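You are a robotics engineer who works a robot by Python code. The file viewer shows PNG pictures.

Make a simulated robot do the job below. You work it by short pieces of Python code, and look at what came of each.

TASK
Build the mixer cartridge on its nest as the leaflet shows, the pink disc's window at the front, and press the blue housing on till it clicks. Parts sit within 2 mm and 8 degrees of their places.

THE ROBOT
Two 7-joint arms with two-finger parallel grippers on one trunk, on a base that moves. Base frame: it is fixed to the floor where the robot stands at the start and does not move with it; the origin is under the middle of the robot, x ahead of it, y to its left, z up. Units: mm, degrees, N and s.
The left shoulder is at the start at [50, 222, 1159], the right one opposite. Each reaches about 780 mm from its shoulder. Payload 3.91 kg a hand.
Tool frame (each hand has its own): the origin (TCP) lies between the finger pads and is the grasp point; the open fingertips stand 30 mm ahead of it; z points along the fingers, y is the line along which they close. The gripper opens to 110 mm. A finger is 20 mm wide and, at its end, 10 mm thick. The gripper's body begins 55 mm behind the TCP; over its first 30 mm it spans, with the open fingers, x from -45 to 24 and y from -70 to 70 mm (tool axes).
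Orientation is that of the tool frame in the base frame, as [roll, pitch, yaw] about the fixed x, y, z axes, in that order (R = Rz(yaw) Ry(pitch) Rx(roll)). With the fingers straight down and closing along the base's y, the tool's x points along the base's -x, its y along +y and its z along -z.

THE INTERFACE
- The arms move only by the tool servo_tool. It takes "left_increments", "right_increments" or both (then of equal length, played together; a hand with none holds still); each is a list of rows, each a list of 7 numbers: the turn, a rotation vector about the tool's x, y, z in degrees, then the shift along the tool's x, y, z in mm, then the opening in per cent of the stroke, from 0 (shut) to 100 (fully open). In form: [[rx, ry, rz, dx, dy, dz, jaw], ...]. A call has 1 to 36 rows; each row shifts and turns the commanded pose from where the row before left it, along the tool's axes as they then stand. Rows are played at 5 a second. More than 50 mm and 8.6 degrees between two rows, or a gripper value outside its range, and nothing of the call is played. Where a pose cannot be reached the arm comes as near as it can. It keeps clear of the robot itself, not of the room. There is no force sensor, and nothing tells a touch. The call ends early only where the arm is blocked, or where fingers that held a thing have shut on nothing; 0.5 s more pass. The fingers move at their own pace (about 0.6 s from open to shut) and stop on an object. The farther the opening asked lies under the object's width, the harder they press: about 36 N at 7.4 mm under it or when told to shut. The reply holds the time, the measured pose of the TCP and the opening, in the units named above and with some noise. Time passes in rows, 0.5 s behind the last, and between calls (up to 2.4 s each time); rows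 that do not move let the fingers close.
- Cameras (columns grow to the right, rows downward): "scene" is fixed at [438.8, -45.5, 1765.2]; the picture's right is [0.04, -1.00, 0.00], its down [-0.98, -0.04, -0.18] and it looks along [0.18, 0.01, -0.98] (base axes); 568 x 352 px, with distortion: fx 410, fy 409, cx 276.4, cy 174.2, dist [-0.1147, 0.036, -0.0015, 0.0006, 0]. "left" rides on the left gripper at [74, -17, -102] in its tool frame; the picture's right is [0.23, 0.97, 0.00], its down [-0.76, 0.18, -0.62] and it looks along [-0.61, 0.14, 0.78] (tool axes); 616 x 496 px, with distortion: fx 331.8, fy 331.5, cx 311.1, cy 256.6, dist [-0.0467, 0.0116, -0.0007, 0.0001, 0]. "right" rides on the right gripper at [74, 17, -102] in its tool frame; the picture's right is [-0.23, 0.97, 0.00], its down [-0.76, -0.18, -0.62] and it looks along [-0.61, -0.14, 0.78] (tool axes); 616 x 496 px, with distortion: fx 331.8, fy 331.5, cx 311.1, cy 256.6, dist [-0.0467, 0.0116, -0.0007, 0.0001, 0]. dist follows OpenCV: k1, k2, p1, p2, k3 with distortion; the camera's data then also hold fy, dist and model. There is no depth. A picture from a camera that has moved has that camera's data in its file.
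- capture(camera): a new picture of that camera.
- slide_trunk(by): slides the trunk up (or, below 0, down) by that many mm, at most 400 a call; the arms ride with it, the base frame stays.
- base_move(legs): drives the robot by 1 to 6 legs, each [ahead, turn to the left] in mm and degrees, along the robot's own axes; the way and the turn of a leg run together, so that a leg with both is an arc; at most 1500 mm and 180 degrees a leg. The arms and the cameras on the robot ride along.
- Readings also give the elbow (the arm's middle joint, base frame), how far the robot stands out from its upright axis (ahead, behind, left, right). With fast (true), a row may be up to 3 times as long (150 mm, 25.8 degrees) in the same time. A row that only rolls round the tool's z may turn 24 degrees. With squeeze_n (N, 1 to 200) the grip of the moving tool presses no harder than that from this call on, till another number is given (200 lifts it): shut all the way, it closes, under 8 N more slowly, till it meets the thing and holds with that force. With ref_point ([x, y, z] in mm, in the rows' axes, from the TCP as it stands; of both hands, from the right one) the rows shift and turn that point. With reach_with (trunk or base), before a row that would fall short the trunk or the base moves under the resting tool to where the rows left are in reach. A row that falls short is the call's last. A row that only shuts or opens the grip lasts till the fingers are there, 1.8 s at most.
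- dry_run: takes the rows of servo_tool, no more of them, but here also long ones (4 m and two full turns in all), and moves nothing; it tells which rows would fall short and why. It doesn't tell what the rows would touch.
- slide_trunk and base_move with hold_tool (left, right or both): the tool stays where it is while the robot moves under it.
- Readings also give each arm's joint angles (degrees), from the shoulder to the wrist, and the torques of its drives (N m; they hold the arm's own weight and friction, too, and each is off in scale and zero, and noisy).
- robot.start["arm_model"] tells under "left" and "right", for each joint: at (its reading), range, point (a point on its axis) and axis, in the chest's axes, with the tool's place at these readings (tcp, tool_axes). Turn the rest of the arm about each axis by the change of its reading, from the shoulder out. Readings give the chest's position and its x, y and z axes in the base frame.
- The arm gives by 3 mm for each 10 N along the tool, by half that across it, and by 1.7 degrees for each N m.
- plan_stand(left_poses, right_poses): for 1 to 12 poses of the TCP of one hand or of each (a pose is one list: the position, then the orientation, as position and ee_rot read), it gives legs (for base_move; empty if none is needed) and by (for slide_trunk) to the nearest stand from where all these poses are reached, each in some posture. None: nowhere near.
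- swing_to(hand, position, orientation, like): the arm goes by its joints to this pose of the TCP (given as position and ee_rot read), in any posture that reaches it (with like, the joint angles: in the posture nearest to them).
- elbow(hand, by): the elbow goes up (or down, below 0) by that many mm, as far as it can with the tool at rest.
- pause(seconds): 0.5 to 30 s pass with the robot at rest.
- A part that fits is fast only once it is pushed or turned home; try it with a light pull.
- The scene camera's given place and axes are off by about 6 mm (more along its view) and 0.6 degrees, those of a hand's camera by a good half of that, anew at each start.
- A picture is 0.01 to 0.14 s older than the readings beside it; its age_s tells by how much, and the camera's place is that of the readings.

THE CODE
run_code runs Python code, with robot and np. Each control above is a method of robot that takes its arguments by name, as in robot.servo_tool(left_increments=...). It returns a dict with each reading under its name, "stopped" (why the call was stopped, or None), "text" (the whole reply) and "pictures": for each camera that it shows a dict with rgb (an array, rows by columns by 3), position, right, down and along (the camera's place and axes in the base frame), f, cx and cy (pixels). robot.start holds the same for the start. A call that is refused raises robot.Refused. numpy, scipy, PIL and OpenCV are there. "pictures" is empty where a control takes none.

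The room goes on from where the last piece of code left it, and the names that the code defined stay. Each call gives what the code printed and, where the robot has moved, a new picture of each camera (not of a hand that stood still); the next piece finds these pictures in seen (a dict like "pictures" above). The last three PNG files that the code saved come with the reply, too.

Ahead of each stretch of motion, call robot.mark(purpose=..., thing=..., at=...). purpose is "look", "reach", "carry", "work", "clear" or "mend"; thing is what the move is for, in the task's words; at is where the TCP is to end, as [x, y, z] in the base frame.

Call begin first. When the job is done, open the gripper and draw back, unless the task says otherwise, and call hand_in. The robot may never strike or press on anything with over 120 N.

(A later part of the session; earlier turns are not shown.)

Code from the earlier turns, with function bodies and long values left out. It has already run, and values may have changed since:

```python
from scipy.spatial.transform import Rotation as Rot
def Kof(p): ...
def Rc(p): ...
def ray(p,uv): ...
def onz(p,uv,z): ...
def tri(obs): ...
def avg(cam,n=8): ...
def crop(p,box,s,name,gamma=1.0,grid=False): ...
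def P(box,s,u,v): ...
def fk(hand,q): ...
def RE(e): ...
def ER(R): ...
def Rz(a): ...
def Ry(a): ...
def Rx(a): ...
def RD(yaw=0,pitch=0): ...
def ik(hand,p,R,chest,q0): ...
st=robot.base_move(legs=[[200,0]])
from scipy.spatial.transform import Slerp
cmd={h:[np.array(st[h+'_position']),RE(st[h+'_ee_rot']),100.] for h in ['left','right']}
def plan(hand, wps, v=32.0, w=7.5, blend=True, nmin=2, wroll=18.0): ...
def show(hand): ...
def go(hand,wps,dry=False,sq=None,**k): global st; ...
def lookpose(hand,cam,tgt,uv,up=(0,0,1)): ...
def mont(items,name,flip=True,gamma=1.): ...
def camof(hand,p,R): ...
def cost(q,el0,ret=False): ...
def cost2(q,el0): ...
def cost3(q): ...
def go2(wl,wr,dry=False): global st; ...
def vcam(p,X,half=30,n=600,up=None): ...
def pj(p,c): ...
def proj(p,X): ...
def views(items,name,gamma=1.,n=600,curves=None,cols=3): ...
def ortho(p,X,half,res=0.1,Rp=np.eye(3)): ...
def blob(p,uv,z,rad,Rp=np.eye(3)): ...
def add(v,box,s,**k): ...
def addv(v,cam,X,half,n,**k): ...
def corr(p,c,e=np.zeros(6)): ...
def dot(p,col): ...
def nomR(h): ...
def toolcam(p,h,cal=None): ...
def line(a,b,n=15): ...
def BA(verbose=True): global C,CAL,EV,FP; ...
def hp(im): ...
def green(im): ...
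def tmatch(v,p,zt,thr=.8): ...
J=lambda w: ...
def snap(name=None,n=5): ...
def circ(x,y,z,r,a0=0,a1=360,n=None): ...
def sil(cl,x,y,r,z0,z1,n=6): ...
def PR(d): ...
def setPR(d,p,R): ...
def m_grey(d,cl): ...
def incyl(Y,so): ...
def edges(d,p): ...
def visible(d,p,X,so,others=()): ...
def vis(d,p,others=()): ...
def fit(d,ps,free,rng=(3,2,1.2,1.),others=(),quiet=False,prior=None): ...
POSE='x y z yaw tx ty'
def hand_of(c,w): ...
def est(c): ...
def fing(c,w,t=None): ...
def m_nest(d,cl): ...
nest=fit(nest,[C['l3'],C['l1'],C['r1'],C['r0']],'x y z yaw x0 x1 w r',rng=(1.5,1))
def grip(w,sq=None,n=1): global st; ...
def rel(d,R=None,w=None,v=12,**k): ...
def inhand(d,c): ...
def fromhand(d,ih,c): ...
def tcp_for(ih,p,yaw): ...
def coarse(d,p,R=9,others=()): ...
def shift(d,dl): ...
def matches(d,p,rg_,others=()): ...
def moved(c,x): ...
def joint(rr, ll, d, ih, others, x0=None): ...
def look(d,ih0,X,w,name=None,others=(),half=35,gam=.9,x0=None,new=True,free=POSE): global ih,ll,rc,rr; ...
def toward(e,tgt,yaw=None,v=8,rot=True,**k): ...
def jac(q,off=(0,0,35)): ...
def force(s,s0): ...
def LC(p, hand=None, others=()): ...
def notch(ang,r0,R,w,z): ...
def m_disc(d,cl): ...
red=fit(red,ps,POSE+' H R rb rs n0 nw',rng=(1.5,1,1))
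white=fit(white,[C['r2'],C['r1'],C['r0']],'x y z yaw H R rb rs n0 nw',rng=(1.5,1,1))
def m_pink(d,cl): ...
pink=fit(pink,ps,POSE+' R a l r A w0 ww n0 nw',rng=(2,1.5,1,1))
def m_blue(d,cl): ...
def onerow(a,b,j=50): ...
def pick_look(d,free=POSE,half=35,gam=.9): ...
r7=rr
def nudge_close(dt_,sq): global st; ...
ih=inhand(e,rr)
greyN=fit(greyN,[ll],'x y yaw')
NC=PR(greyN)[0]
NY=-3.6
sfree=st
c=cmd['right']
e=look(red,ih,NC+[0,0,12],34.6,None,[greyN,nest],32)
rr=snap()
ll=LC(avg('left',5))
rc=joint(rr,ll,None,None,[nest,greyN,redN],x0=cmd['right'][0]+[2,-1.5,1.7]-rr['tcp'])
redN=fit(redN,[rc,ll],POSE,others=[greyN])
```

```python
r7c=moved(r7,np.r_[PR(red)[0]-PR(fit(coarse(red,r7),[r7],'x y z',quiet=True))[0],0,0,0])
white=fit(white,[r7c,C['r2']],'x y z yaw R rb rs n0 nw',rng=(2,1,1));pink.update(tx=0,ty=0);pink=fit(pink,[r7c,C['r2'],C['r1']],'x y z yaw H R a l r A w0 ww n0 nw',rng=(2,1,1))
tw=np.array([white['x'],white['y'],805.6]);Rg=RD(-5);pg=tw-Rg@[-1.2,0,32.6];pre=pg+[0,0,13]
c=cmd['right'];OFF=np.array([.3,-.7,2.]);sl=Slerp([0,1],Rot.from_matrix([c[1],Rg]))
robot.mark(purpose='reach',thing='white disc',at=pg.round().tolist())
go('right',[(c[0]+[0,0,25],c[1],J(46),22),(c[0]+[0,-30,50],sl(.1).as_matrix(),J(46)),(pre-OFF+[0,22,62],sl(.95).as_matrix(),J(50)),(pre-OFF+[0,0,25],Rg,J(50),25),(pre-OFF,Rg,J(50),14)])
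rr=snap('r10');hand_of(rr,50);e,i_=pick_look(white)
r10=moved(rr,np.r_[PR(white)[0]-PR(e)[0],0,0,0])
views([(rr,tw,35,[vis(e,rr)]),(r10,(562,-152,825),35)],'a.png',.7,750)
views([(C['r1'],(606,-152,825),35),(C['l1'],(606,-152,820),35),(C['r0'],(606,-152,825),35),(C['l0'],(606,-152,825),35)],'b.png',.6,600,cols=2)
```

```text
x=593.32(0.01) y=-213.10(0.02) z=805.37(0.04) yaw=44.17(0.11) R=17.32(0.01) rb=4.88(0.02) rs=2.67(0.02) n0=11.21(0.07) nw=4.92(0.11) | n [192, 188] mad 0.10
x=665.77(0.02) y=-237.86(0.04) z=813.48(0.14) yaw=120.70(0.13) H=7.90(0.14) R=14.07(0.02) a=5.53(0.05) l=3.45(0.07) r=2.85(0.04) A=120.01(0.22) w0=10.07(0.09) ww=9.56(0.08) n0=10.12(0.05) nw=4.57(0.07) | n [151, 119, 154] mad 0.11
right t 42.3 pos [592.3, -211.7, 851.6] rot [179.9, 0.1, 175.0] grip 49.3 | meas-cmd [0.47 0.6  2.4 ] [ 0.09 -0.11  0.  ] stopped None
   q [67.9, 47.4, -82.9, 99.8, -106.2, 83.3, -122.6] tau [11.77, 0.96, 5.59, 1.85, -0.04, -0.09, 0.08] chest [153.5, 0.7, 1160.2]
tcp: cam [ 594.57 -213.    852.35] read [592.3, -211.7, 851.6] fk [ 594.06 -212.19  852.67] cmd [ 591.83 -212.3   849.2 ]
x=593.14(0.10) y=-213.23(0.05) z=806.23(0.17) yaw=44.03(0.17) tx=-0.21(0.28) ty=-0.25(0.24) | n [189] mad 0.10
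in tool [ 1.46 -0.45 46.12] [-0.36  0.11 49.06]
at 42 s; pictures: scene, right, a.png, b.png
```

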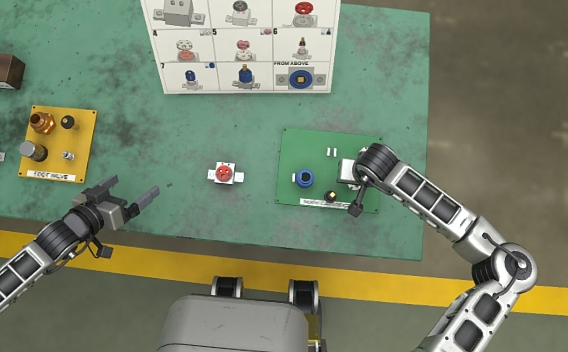

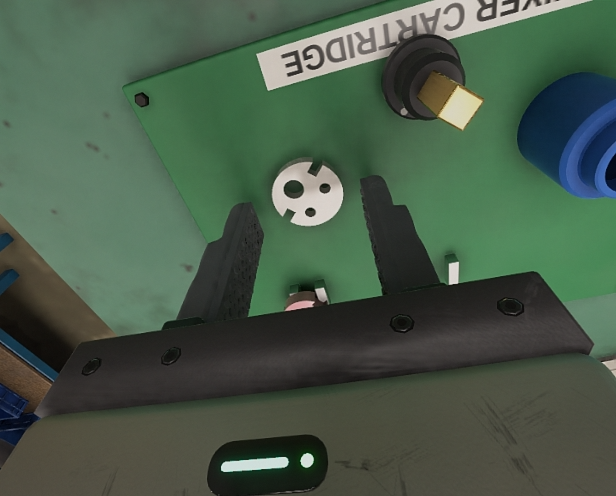

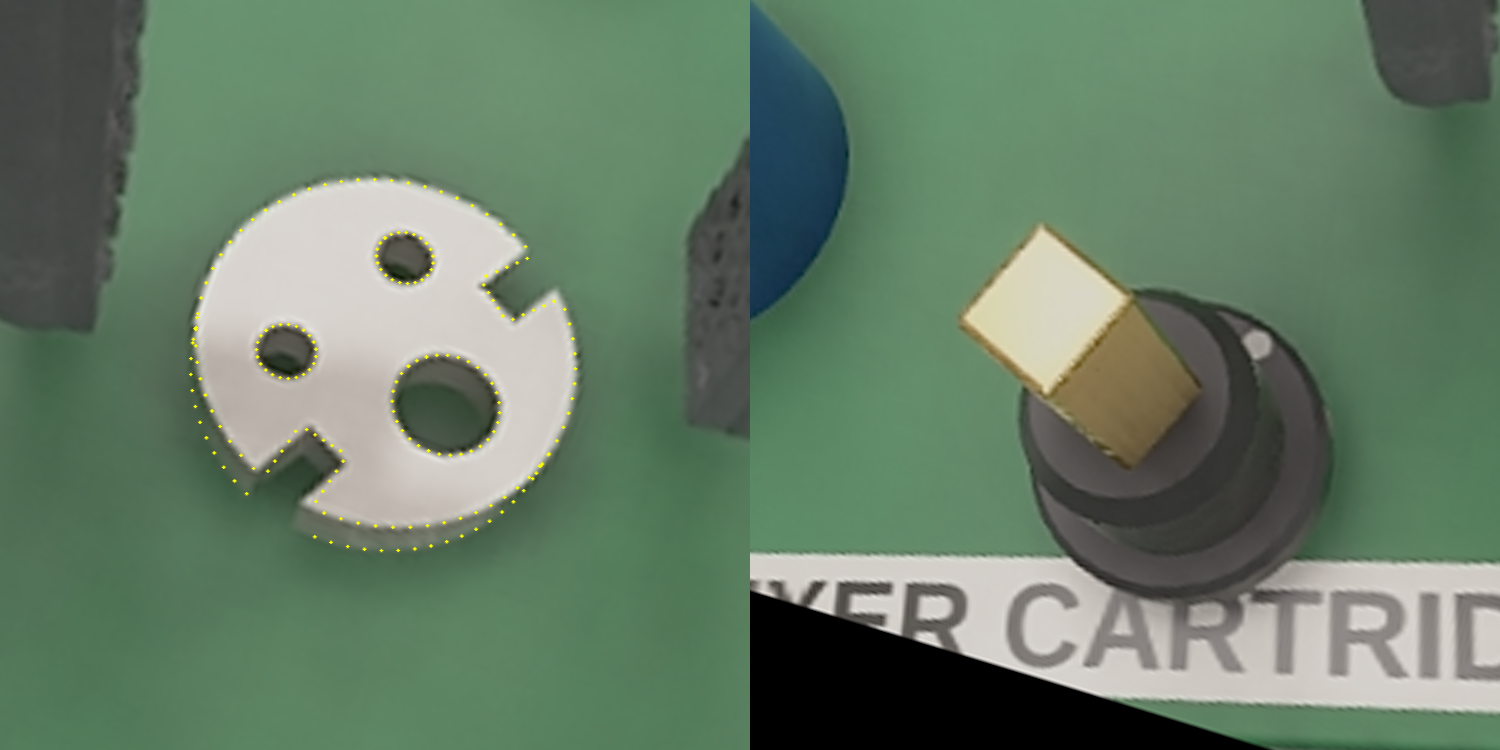

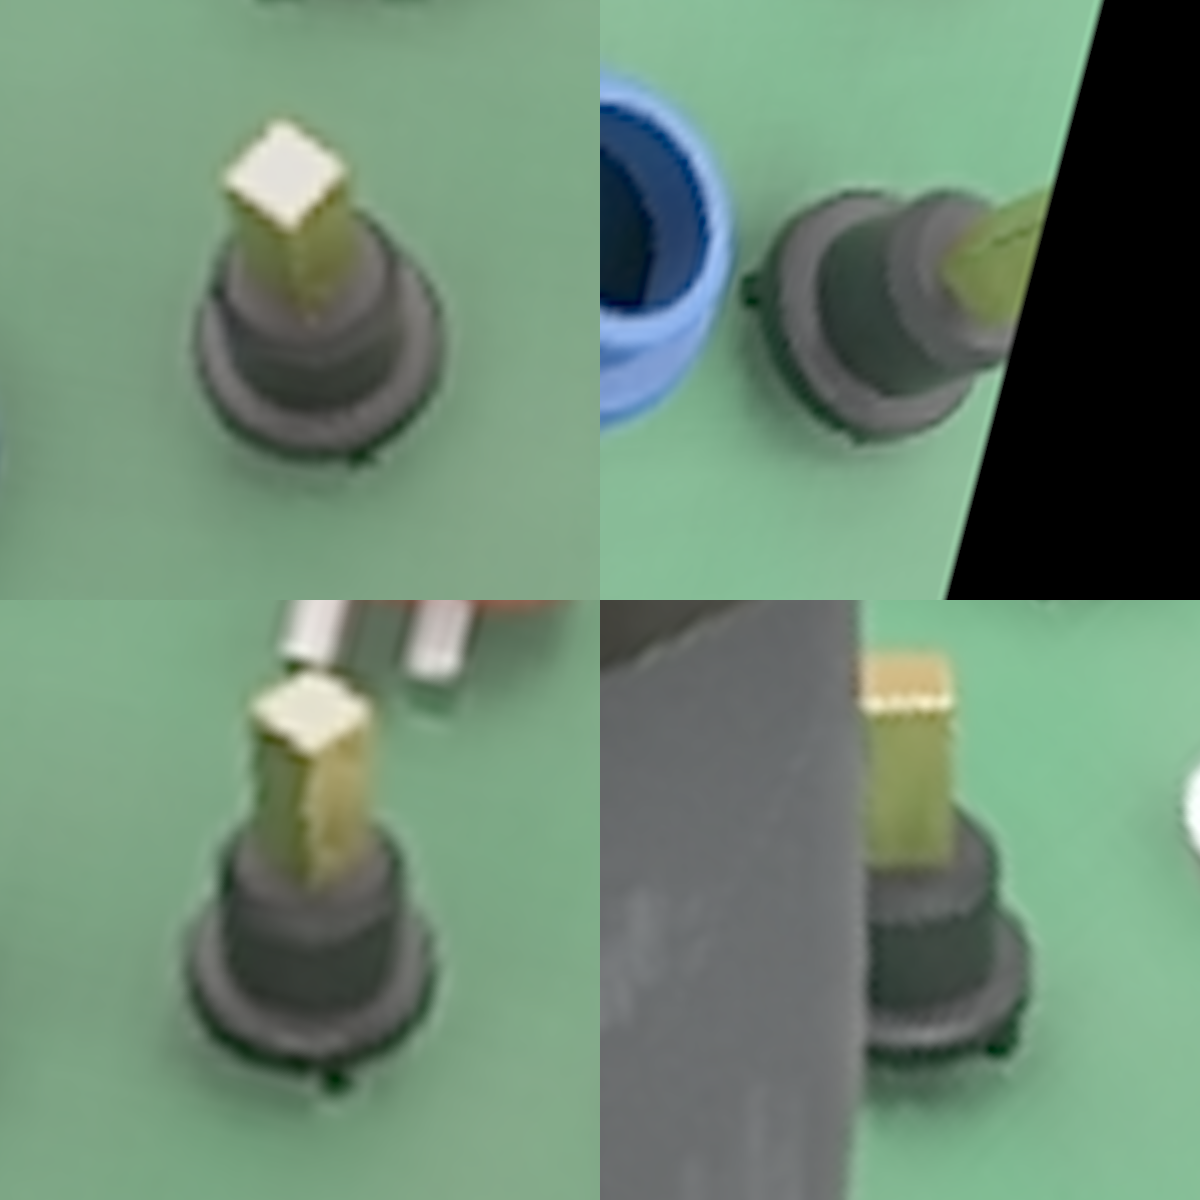

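```python
sfree=st
rel(rr['R']@(i_[0]-[-1.2,-.1,32.4]),v=7)
rr=snap();hand_of(rr,50);e,i_=pick_look(white);print('force on hand',force(st,sfree))
r11=moved(rr,np.r_[PR(white)[0]-PR(e)[0],0,0,0])
```

```text
right t 43.4 pos [591.3, -211.3, 837.1] rot [179.9, 0.1, 175.0] grip 49.3 | meas-cmd [2.13 1.09 1.62] [ 0.09 -0.11  0.  ] stopped None
   q [66.5, 47.2, -83.6, 99.5, -107.6, 81.8, -122.3] tau [10.59, 0.64, 4.86, 1.51, -0.08, -0.06, 0.05] chest [153.3, 0.8, 1160.3]
tcp: cam [ 591.55 -212.23  837.8 ] read [591.3, -211.3, 837.1] fk [ 590.94 -211.72  839.3 ] cmd [ 589.17 -212.39  835.48]
x=593.38(0.10) y=-213.11(0.04) z=805.04(0.15) yaw=44.23(0.16) tx=0.02(0.23) ty=0.08(0.21) | n [192] mad 0.10
in tool [-1.84 -0.77 32.76] [ 0.08  0.17 49.14]
force on hand [-0.5  -0.48  3.41]
at 43 s; pictures: scene, right
```

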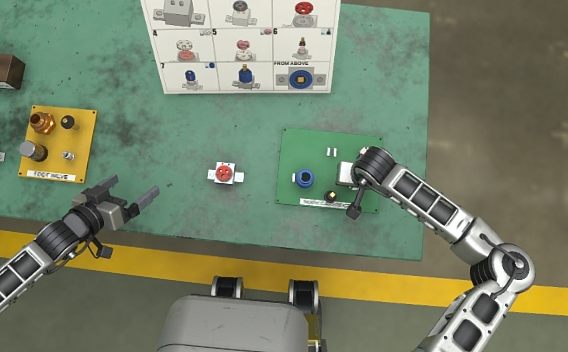

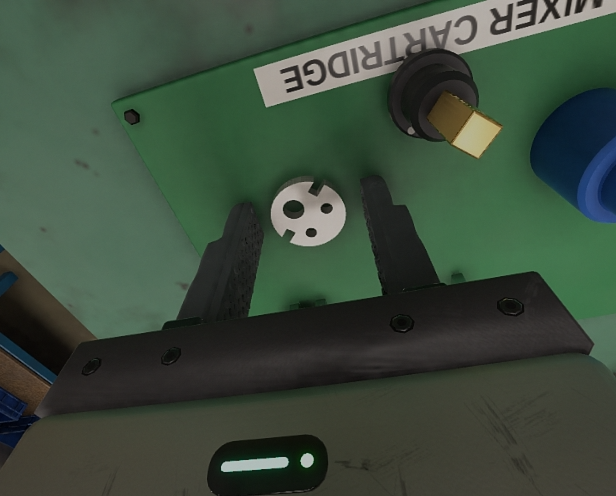

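```python
nudge_close([0,-.6,-.4],20)
rr=snap();hand_of(rr,34.6);e,ih=pick_look(white)
views([(rr,tw,30,[vis(e,rr)])],'a.png',.8,600)
```

```text
right t 44.6 pos [591.2, -211.7, 837.1] rot [-180.0, 0.0, 174.9] grip 33.5 | meas-cmd [2.09 1.29 1.22] [-0.   0.  -0.1] stopped None
   q [66.5, 47.2, -83.6, 99.6, -107.6, 81.9, -122.3] tau [11.55, 0.93, 5.47, 1.82, -0.01, 0.03, 0.08] chest [153.5, 0.7, 1160.2]
tcp: cam [ 591.54 -212.61  837.75] read [591.2, -211.7, 837.1] fk [ 590.62 -211.65  839.34] cmd [ 589.11 -212.99  835.88]
x=593.37(0.11) y=-213.03(0.05) z=805.02(0.18) yaw=44.53(0.16) tx=0.16(0.25) ty=0.01(0.22) | n [176] mad 0.09
in tool [-1.83 -0.25 32.73] [ 0.15 -0.08 49.46]
at 45 s; pictures: scene, right, a.png
```

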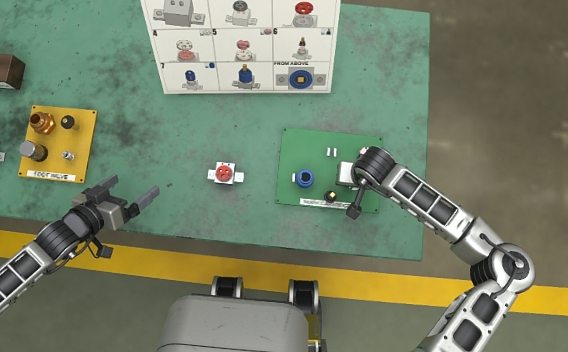

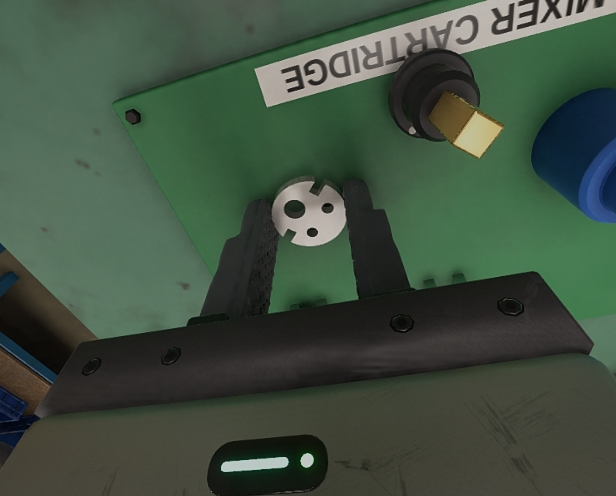

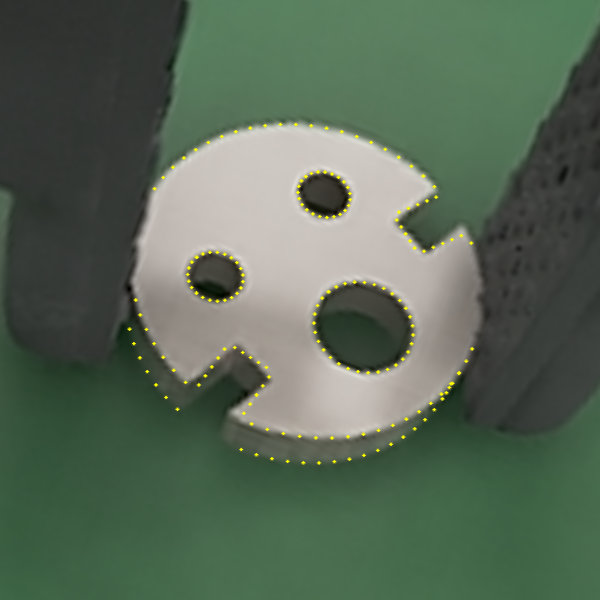

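```python
NY=-3.3
p,R=tcp_for(ih,NC+[0,0,24],NY);print(p,ER(R))
OFF=np.array([3.3,.6,1.3]);c=cmd['right'];sl=Slerp([0,1],Rot.from_matrix([c[1],R]))
robot.mark(purpose='carry',thing='white disc',at=(p-[0,0,10]).round().tolist())
wp=[(c[0]+[0,0,45],c[1],0,25),(c[0]+[3,30,75],sl(.1).as_matrix(),0),(p-OFF+[0,-18,20],sl(.95).as_matrix(),0),(p-OFF,R,0,12)]
go('right',wp)
e=look(white,ih,NC+[0,0,18],34.6,'r12',[redN,greyN,nest],35)
```

```text
[598.42  99.38 884.53] [-179.84    0.06  127.24]
right t 48.0 pos [596.8, 99.9, 885.0] rot [180.0, -0.1, 127.2] grip 33.2 | meas-cmd [1.68 1.12 1.77] [ 0.23 -0.03 -0.04] stopped None
   q [73.1, -6.9, -82.8, 65.0, -109.0, 91.0, -56.5] tau [13.49, -3.13, 4.98, 1.98, -0.02, -0.04, 0.05] chest [153.6, 0.8, 1160.2]
tcp: cam [598.29  99.05 884.36] read [596.8, 99.9, 885.0] fk [597.81  99.92 886.13] cmd [595.12  98.78 883.23]
left cam drift [-0.28 -0.23  0.47  0.06  0.03 -0.01]
in hand [-1.69 -0.19 32.52] [ 0.37  0.18 49.46]
hand corr [ 0.37  1.14  0.93 -0.66  0.09 -0.05] sd [0.06 0.08 0.03] nR 145 nL 179 mad 0.19 true tcp [598.66 100.19 885.28] -cmd [3.54 1.41 2.05]
part - nest [ 0.14  0.76 24.97] yaw -0.12 tx -0.12 ty 0.35
at 48 s; pictures: scene, right, a.png
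```

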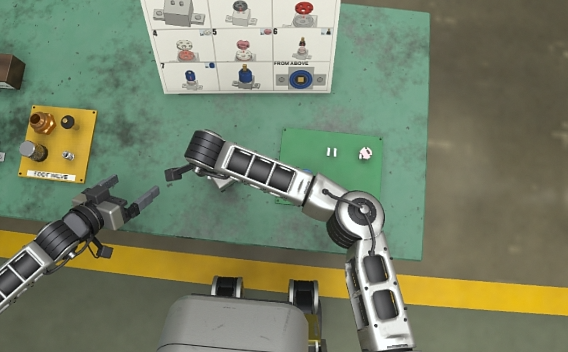

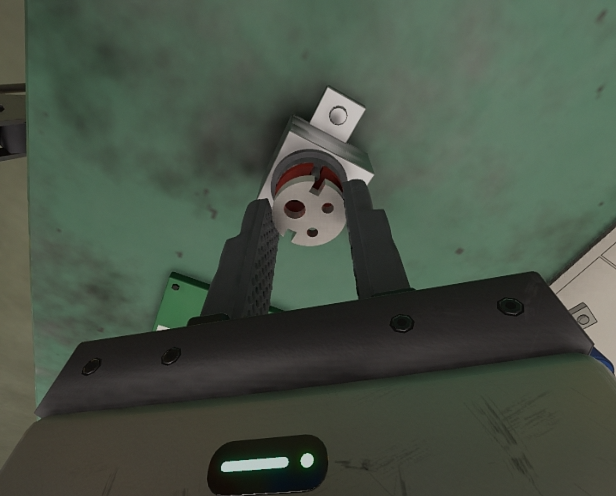

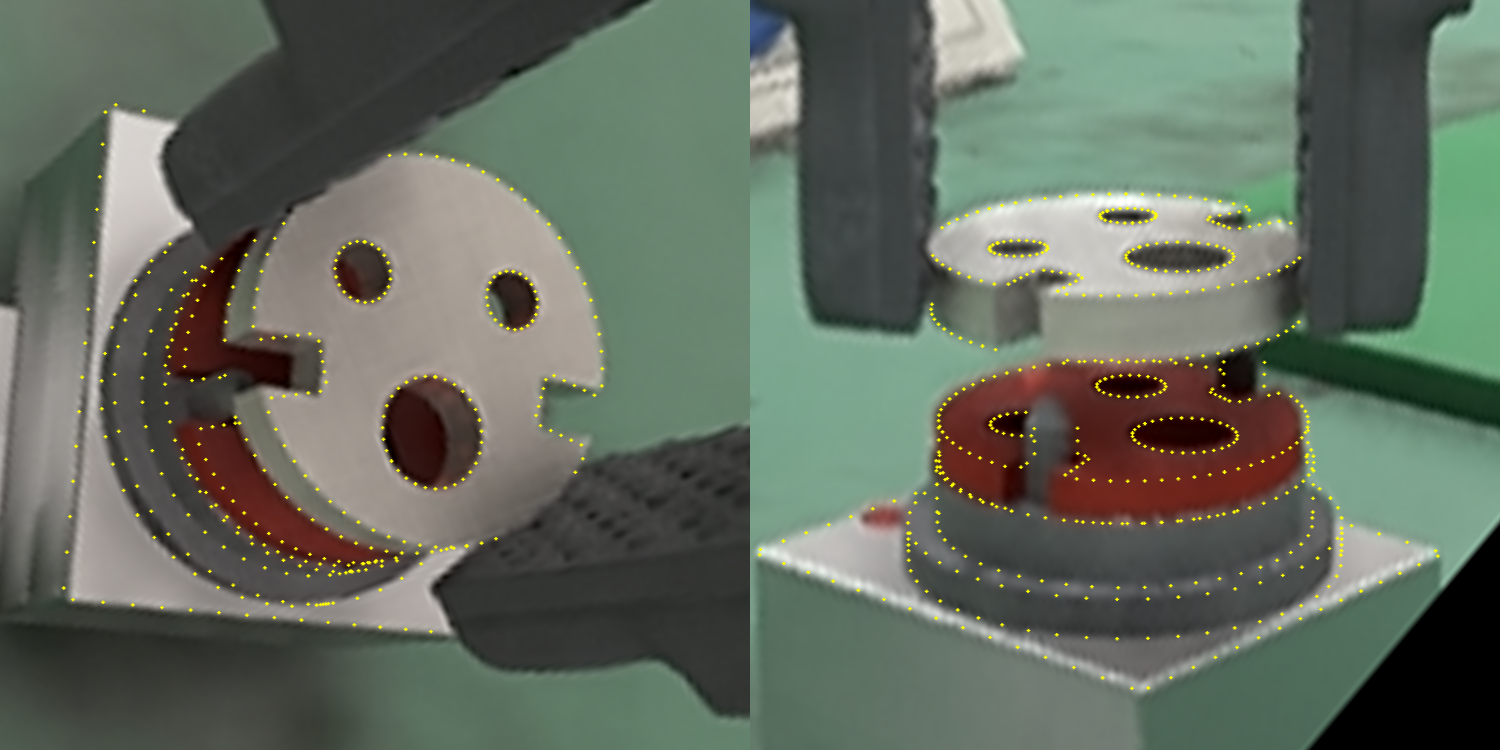

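```python
greyN=fit(greyN,[ll],'x y',others=[redN,e],rng=(1.2,1));redN.update(tx=0,ty=0,z=837.7);redN=fit(redN,[ll],'x y yaw',others=[greyN,e],rng=(1.2,1));NC=PR(greyN)[0]
e=look(white,ih,NC+[0,0,18],34.6,None,[redN,greyN,nest],35,new=False,x0=np.array([0,1.9,1.1]))
```

```text
x=600.13(0.06) y=97.67(0.07) | n [119] mad 0.13
x=599.97(0.05) y=97.81(0.06) yaw=-2.09(0.34) | n [167] mad 0.12
in hand [-1.68 -0.19 32.51] [ 0.36  0.19 49.43]
hand corr [ 0.74  0.74  0.77 -0.3  -0.09 -0.02] sd [0.05 0.07 0.02] nR 151 nL 182 mad 0.10 true tcp [599.04  99.79 885.12] -cmd [3.91 1.01 1.89]
part - nest [-0.24  0.58 24.82] yaw -0.11 tx 0.23 ty 0.18
at 48 s; pictures: a.png
```

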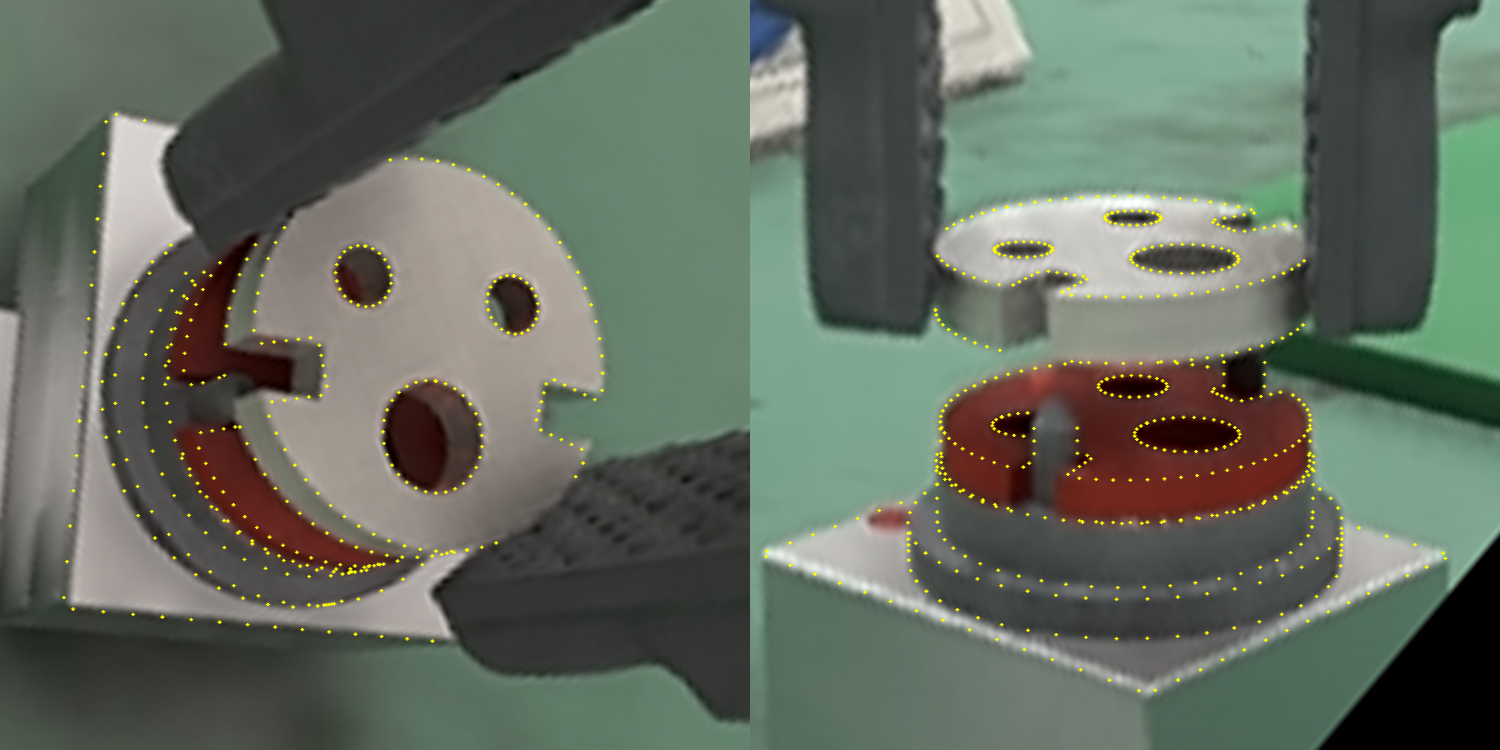

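```python
sfree=st;c=cmd['right']
go('right',[(c[0]+[0,-.35,-4.5],c[1],0,4),(c[0]+[0,-.35,-11],c[1],0,2.5)])
e=look(white,ih,NC+[0,0,14],34.6,None,[redN,greyN,nest],32);print('force on hand',force(st,sfree))
```

```text
right t 49.3 pos [595.4, 99.2, 873.5] rot [180.0, -0.1, 127.3] grip 33.2 | meas-cmd [0.28 0.77 1.27] [ 0.23 -0.03  0.06] stopped None
   q [72.2, -6.8, -83.6, 64.6, -109.6, 89.9, -56.8] tau [13.35, -3.31, 4.59, 1.8, -0.04, 0.01, 0.07] chest [153.5, 0.7, 1160.3]
tcp: cam [597.77  97.61 872.7 ] read [595.4, 99.2, 873.5] fk [597.67  98.56 875.61] cmd [595.12  98.43 872.23]
left cam drift [-0.3  -0.18  0.48  0.06  0.04 -0.01]
in hand [-1.81 -0.21 32.68] [ 0.23 -0.09 49.46]
hand corr [ 0.97  1.43  1.8  -0.05 -0.02  0.05] sd [0.05 0.05 0.03] nR 117 nL 181 mad 0.17 true tcp [598.74  99.04 874.5 ] -cmd [3.62 0.62 2.27]
part - nest [-0.49 -0.2  14.02] yaw 0.10 tx 0.22 ty -0.04
force on hand [-0.06 -0.18  0.75]
at 49 s; pictures: scene, right, a.png
```

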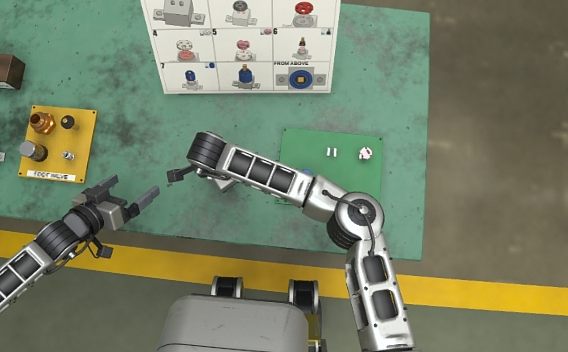

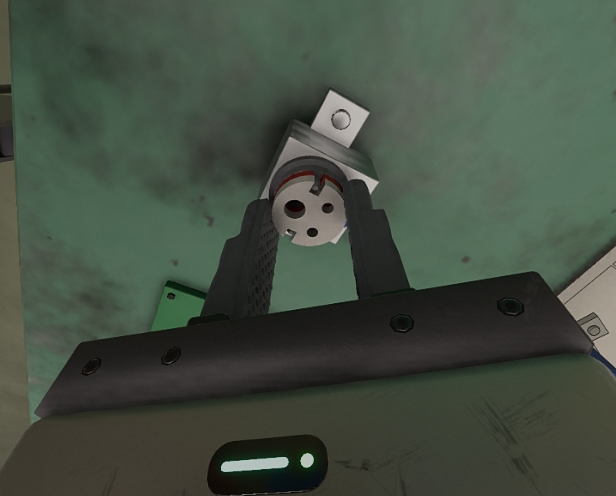

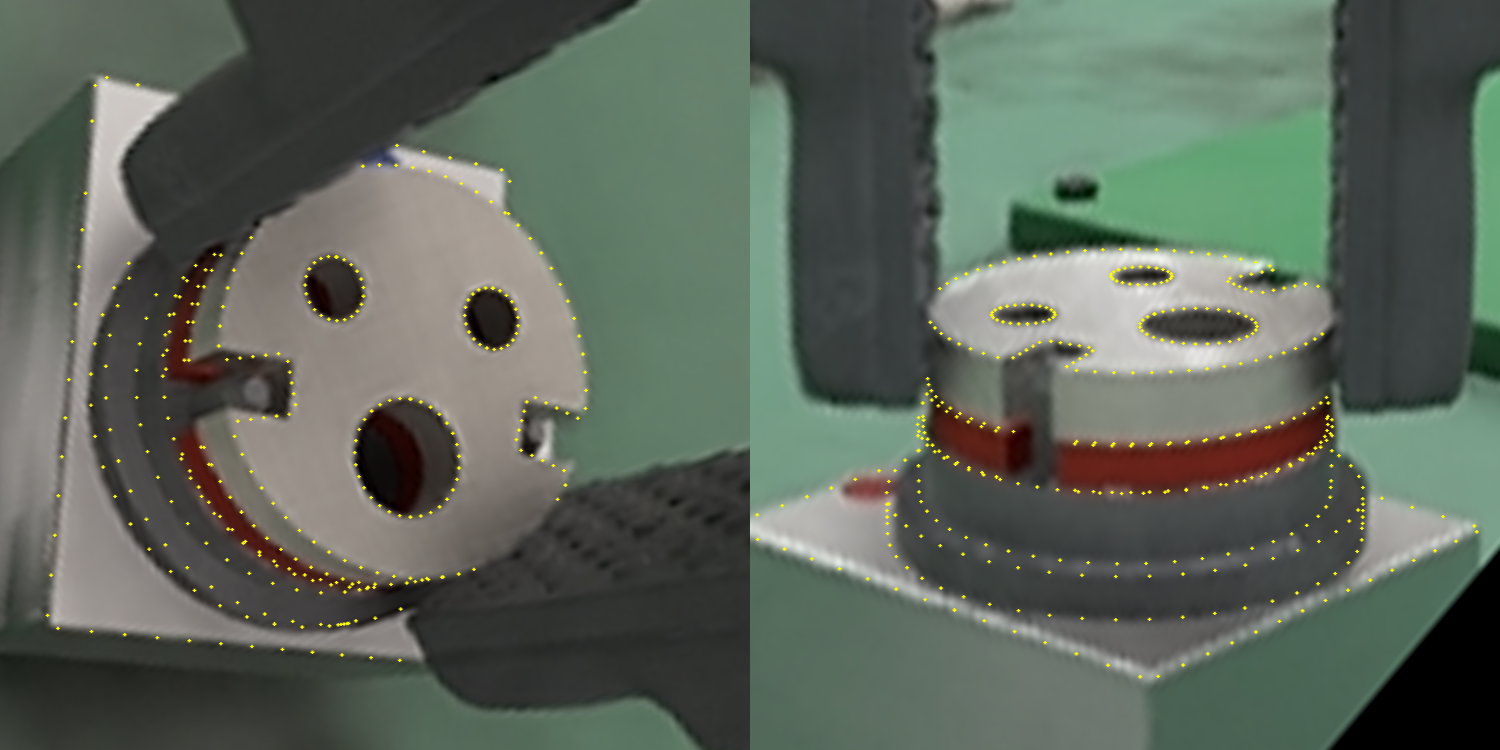

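```python
whiteN=dict(e);whiteN.update(tx=0,ty=0,z=841.7)
robot.mark(purpose='clear',thing='white disc',at=[599,99,900])
grip(44)
tp=PR(pink)[0];Rg=RD(30.7);pg=tp-Rg@[-1.2,.3,33.3];pre=pg+[0,0,13]
c=cmd['right'];OFF=np.array([1.5,-1.5,2.4]);sl=Slerp([0,1],Rot.from_matrix([c[1],Rg]))
robot.mark(purpose='reach',thing='pink disc',at=pg.round().tolist())
wp=[(c[0]+[0,0,22],c[1],J(44),22),(c[0]+[8,-30,40],sl(.1).as_matrix(),J(44)),(pre-OFF+[-4,25,45],sl(.93).as_matrix(),J(44)),(pre-OFF+[0,0,18],Rg,J(44),25),(pre-OFF,Rg,J(44),14)]
go('right',wp,dry=True);go('right',wp)
rr=snap('r13');hand_of(rr,44);e,i_=pick_look(pink);ll=LC(avg('left',5))
greyN=fit(greyN,[ll],'x y',others=[redN,whiteN],rng=(1.2,1));redN=fit(redN,[ll],'x y',others=[greyN,whiteN],rng=(1.2,1));whiteN=fit(whiteN,[ll],'x y yaw',others=[greyN,redN],rng=(1.2,1))
views([(rr,tp,30,[vis(e,rr)]),(ll,NC+[0,0,12],30,[vis(whiteN,ll)])],'a.png',.8,750)
```

```text
right t 49.8 pos [595.4, 99.2, 873.5] rot [180.0, 0.0, 127.3] grip 44.5 | meas-cmd [0.28 0.77 1.27] [ 0.15 -0.09  0.06] stopped None
   q [72.2, -6.8, -83.6, 64.6, -109.6, 89.9, -56.8] tau [13.57, -2.79, 4.96, 2.0, 0.01, -0.01, 0.05] chest [153.5, 0.7, 1160.2]
16 every row is in reach
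right t 53.3 pos [664.1, -237.1, 857.2] rot [180.0, 0.0, -149.4] grip 44.5 | meas-cmd [ 0.7   0.13 -0.18] [ 0.   0.  -0.1] stopped None
   q [72.5, 41.0, -83.9, 80.1, -102.1, 82.4, -171.3] tau [13.51, 0.03, 5.65, 1.49, -0.09, 0.03, 0.12] chest [152.4, -0.4, 1158.5]
tcp: cam [ 665.33 -237.81  858.23] read [664.1, -237.1, 857.2] fk [ 662.91 -238.04  856.82] cmd [ 663.4  -237.23  857.38]
x=666.36(0.13) y=-237.28(0.05) z=813.66(0.21) yaw=120.72(0.18) tx=0.17(0.34) ty=0.53(0.28) | n [154] mad 0.10
in tool [-1.2  -0.   44.57] [ 0.3  -0.49 90.18]
left cam drift [-0.31 -0.13  0.42  0.05  0.02 -0.02]
x=599.86(0.05) y=97.33(0.07) | n [112] mad 0.18
x=600.09(0.08) y=96.94(0.10) | n [36] mad 0.11
x=599.69(0.04) y=97.22(0.05) yaw=-2.92(0.40) | n [209] mad 0.11
at 53 s; pictures: scene, right, a.png
```

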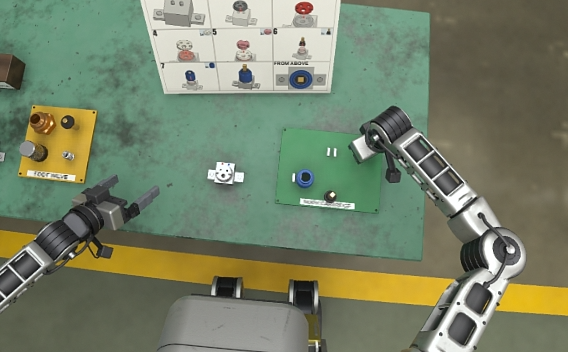

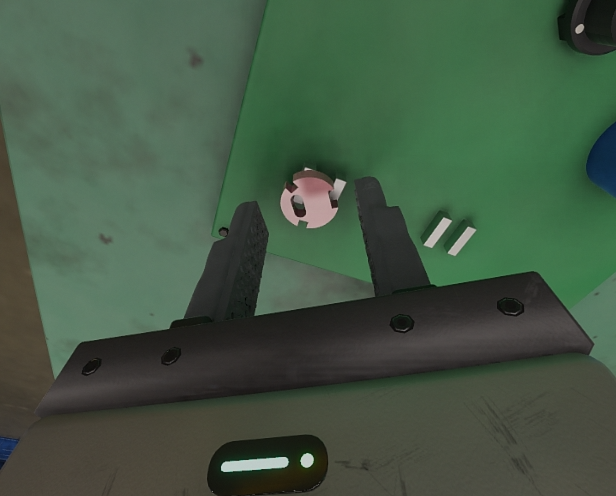

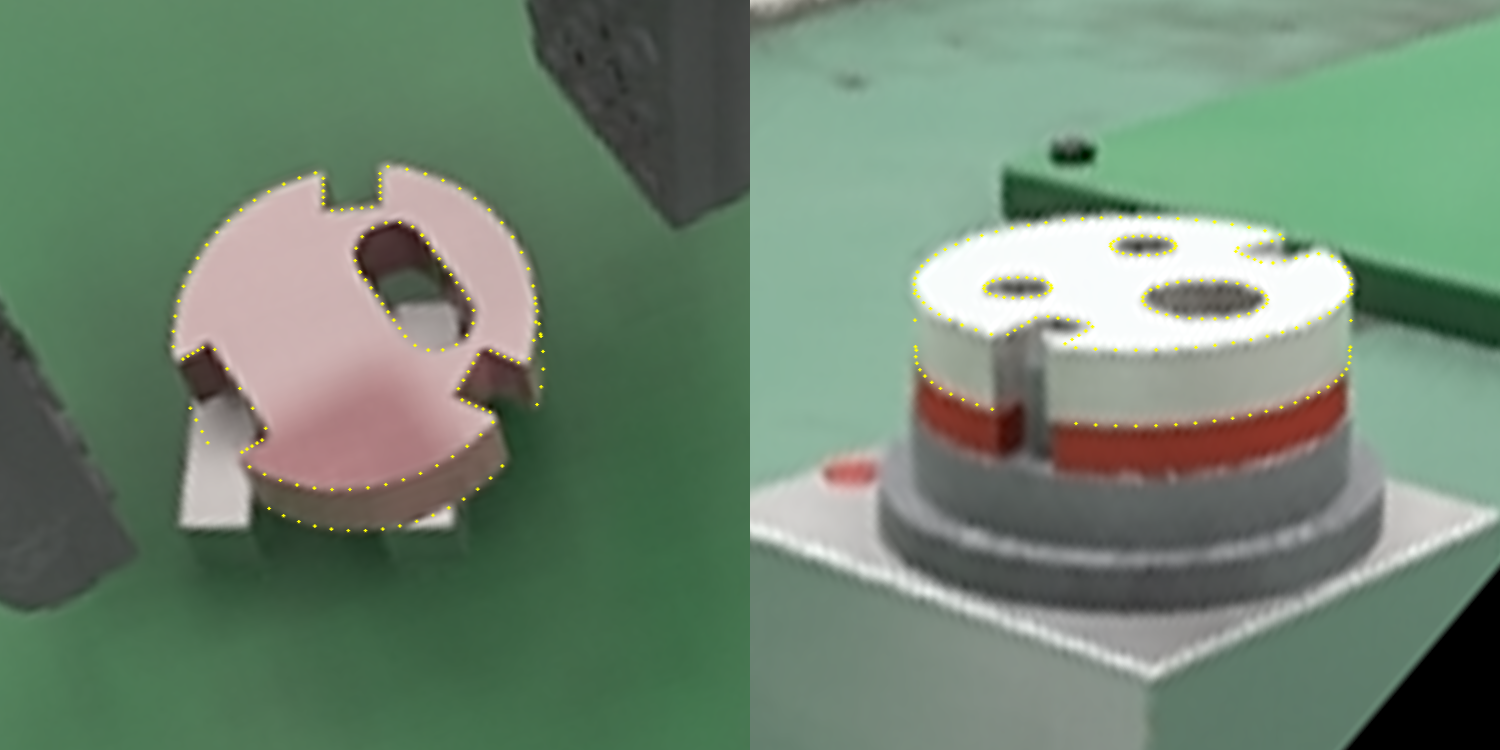

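```python
r13=moved(rr,np.r_[PR(pink)[0]-PR(e)[0],0,0,0])
rel(rr['R']@(i_[0]-[-1.2,.2,33.8]),v=7)
rr=snap();hand_of(rr,44);e,i_=pick_look(pink)
if 32.9<i_[0][2]<35 and abs(i_[0][1])<1.5:
    grip(0,20)
    rr=snap();hand_of(rr,27.3);e,ih=pick_look(pink)
views([(rr,tp,30,[vis(e,rr)])],'a.png',.8,600)
```

```text
right t 54.4 pos [665.9, -237.1, 848.2] rot [180.0, 0.0, -149.4] grip 44.5 | meas-cmd [2.4  0.32 1.59] [ 0.   0.  -0.1] stopped None
   q [71.6, 40.4, -84.2, 78.8, -102.6, 81.3, -171.8] tau [13.34, 0.79, 5.43, 1.58, -0.06, 0.01, 0.13] chest [152.4, -0.3, 1158.5]
tcp: cam [ 666.59 -238.32  847.39] read [665.9, -237.1, 848.2] fk [ 664.25 -238.35  846.69] cmd [ 663.5  -237.42  846.61]
x=666.15(0.12) y=-238.16(0.05) z=813.04(0.18) yaw=120.56(0.17) tx=-0.03(0.28) ty=0.27(0.24) | n [153] mad 0.10
in tool [ 0.34  0.38 34.35] [ 0.31 -0.14 90.03]
right t 55.6 pos [665.8, -237.1, 848.0] rot [180.0, 0.0, -149.4] grip 26.5 | meas-cmd [2.3  0.32 1.39] [ 0.   0.  -0.1] stopped None
   q [71.6, 40.4, -84.2, 78.8, -102.6, 81.3, -171.8] tau [13.71, 0.45, 5.57, 1.4, -0.01, 0.04, 0.06] chest [152.4, -0.3, 1158.5]
tcp: cam [ 666.59 -238.24  847.18] read [665.8, -237.1, 848.0] fk [ 664.25 -238.35  846.69] cmd [ 663.5  -237.42  846.61]
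x=666.33(0.14) y=-237.99(0.05) z=813.04(0.22) yaw=120.74(0.18) tx=0.25(0.32) ty=0.19(0.26) | n [139] mad 0.10
in tool [ 0.13  0.36 34.15] [ 0.09 -0.34 90.2 ]
at 56 s; pictures: scene, right, a.png
```

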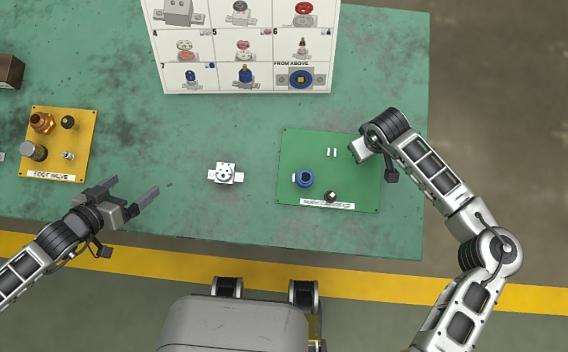

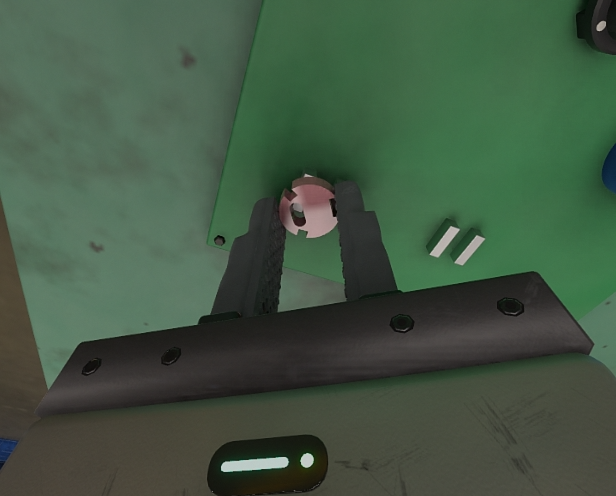

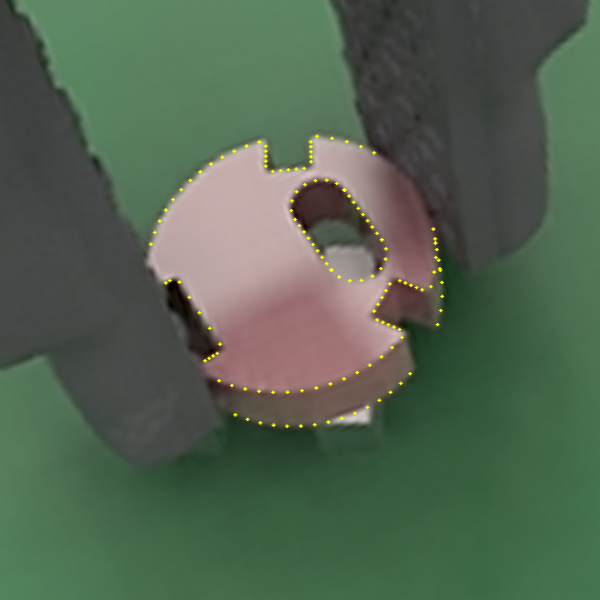

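```python
NC=np.array([599.7,97.4,827.8])
p,R=tcp_for(ih,NC+[0,0,19.9+5],NY);print(p,ER(R))
OFF=np.array([3.6,1.2,1.3]);c=cmd['right'];sl=Slerp([0,1],Rot.from_matrix([c[1],R]))
robot.mark(purpose='carry',thing='pink disc',at=(p-[0,0,5]).round().tolist())
wp=[(c[0]+[0,0,25],c[1],0,22),(c[0]+[-3,30,58],sl(.12).as_matrix(),0),(p-OFF+[4,-18,22],sl(.96).as_matrix(),0),(p-OFF,R,0,12)]
go('right',wp,dry=True);go('right',wp)
e=look(pink,ih,NC+[0,0,22],27.3,'r14',[whiteN,redN,greyN,nest],32)
```

```text
[599.54  97.34 886.85] [-179.66    0.09   86.5 ]
21 every row is in reach
right t 60.2 pos [596.6, 96.5, 886.8] rot [-179.9, 0.0, 86.3] grip 26.5 | meas-cmd [0.66 0.36 1.25] [ 0.08 -0.25 -0.2 ] stopped None
   q [71.2, -6.5, -79.7, 66.0, -111.9, 93.2, -16.1] tau [13.37, -3.31, 5.17, 2.23, 0.04, 0.03, 0.07] chest [152.4, -0.3, 1158.2]
tcp: cam [597.13  95.13 887.45] read [596.6, 96.5, 886.8] fk [596.02  95.9  886.  ] cmd [595.94  96.14 885.55]
left cam drift [-0.28 -0.16  0.48  0.06  0.04 -0.01]
in hand [ 0.21  0.32 34.07] [ 0.62  0.08 89.6 ]
hand corr [ 1.95  1.97 -0.4  -0.13 -0.06  0.06] sd [0.06 0.08 0.04] nR 177 nL 79 mad 0.21 true tcp [599.08  97.1  887.05] -cmd [3.14 0.96 1.5 ]
part - nest [-0.35 -0.13 25.18] yaw -0.75 tx 0.60 ty 0.16
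at 60 s; pictures: scene, right, a.png
```

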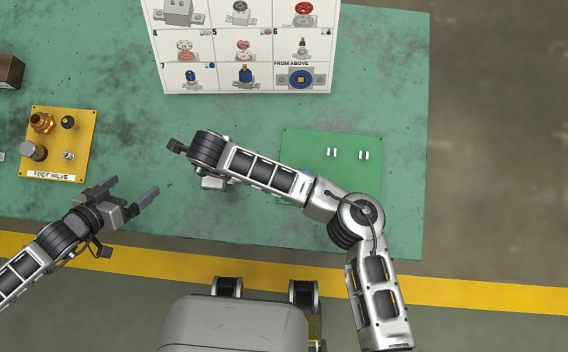

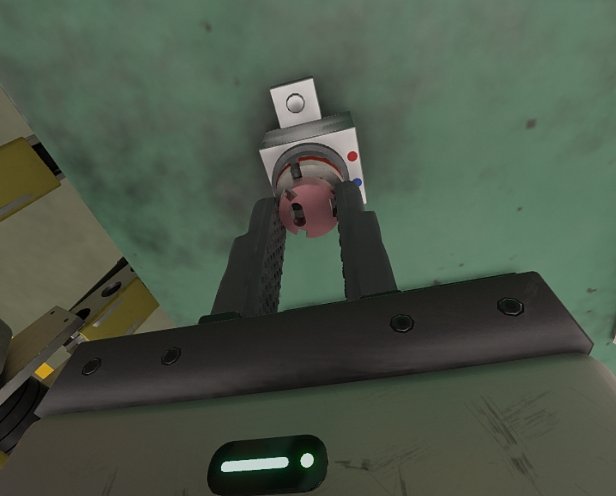

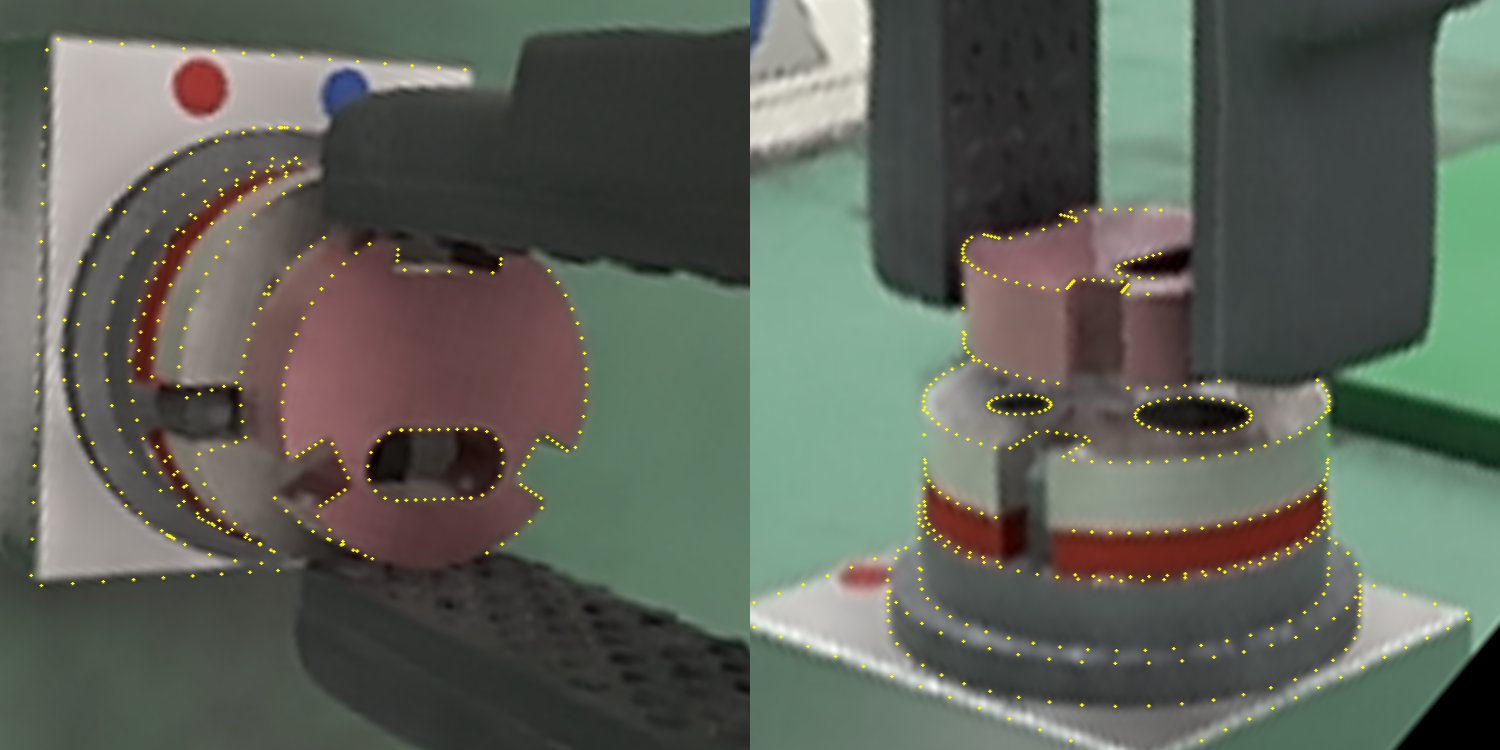

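```python
sfree=st
rel([.4,.15,-5.6],Rz(.6),v=2.5)
e=look(pink,ih,NC+[0,0,20],27.3,None,[whiteN,redN,greyN,nest],32);print('force on hand',force(st,sfree))
```

```text
right t 61.3 pos [597.9, 97.6, 882.0] rot [-179.7, -0.1, 86.9] grip 26.5 | meas-cmd [1.56 1.31 2.05] [ 0.19 -0.05 -0.2 ] stopped None
   q [70.8, -6.6, -80.1, 65.3, -112.1, 92.5, -17.0] tau [12.58, -2.83, 4.1, 2.03, -0.06, -0.22, 0.03] chest [152.3, -0.3, 1158.3]
tcp: cam [599.22  94.61 882.27] read [597.9, 97.6, 882.0] fk [597.    95.69 880.42] cmd [596.34  96.29 879.95]
left cam drift [-0.34 -0.22  0.52  0.06  0.03 -0.01]
in hand [ 0.08  0.25 34.27] [ 0.32  0.45 89.87]
hand corr [ 0.98  2.29 -0.17 -0.16 -0.05  0.06] sd [0.06 0.08 0.04] nR 160 nL 77 mad 0.21 true tcp [600.2  96.9 882.1] -cmd [3.86 0.61 2.16]
part - nest [ 0.63 -0.48 20.04] yaw 0.08 tx 0.28 ty 0.63
force on hand [-0.68 -0.16  3.01]
at 61 s; pictures: scene, right, a.png
```

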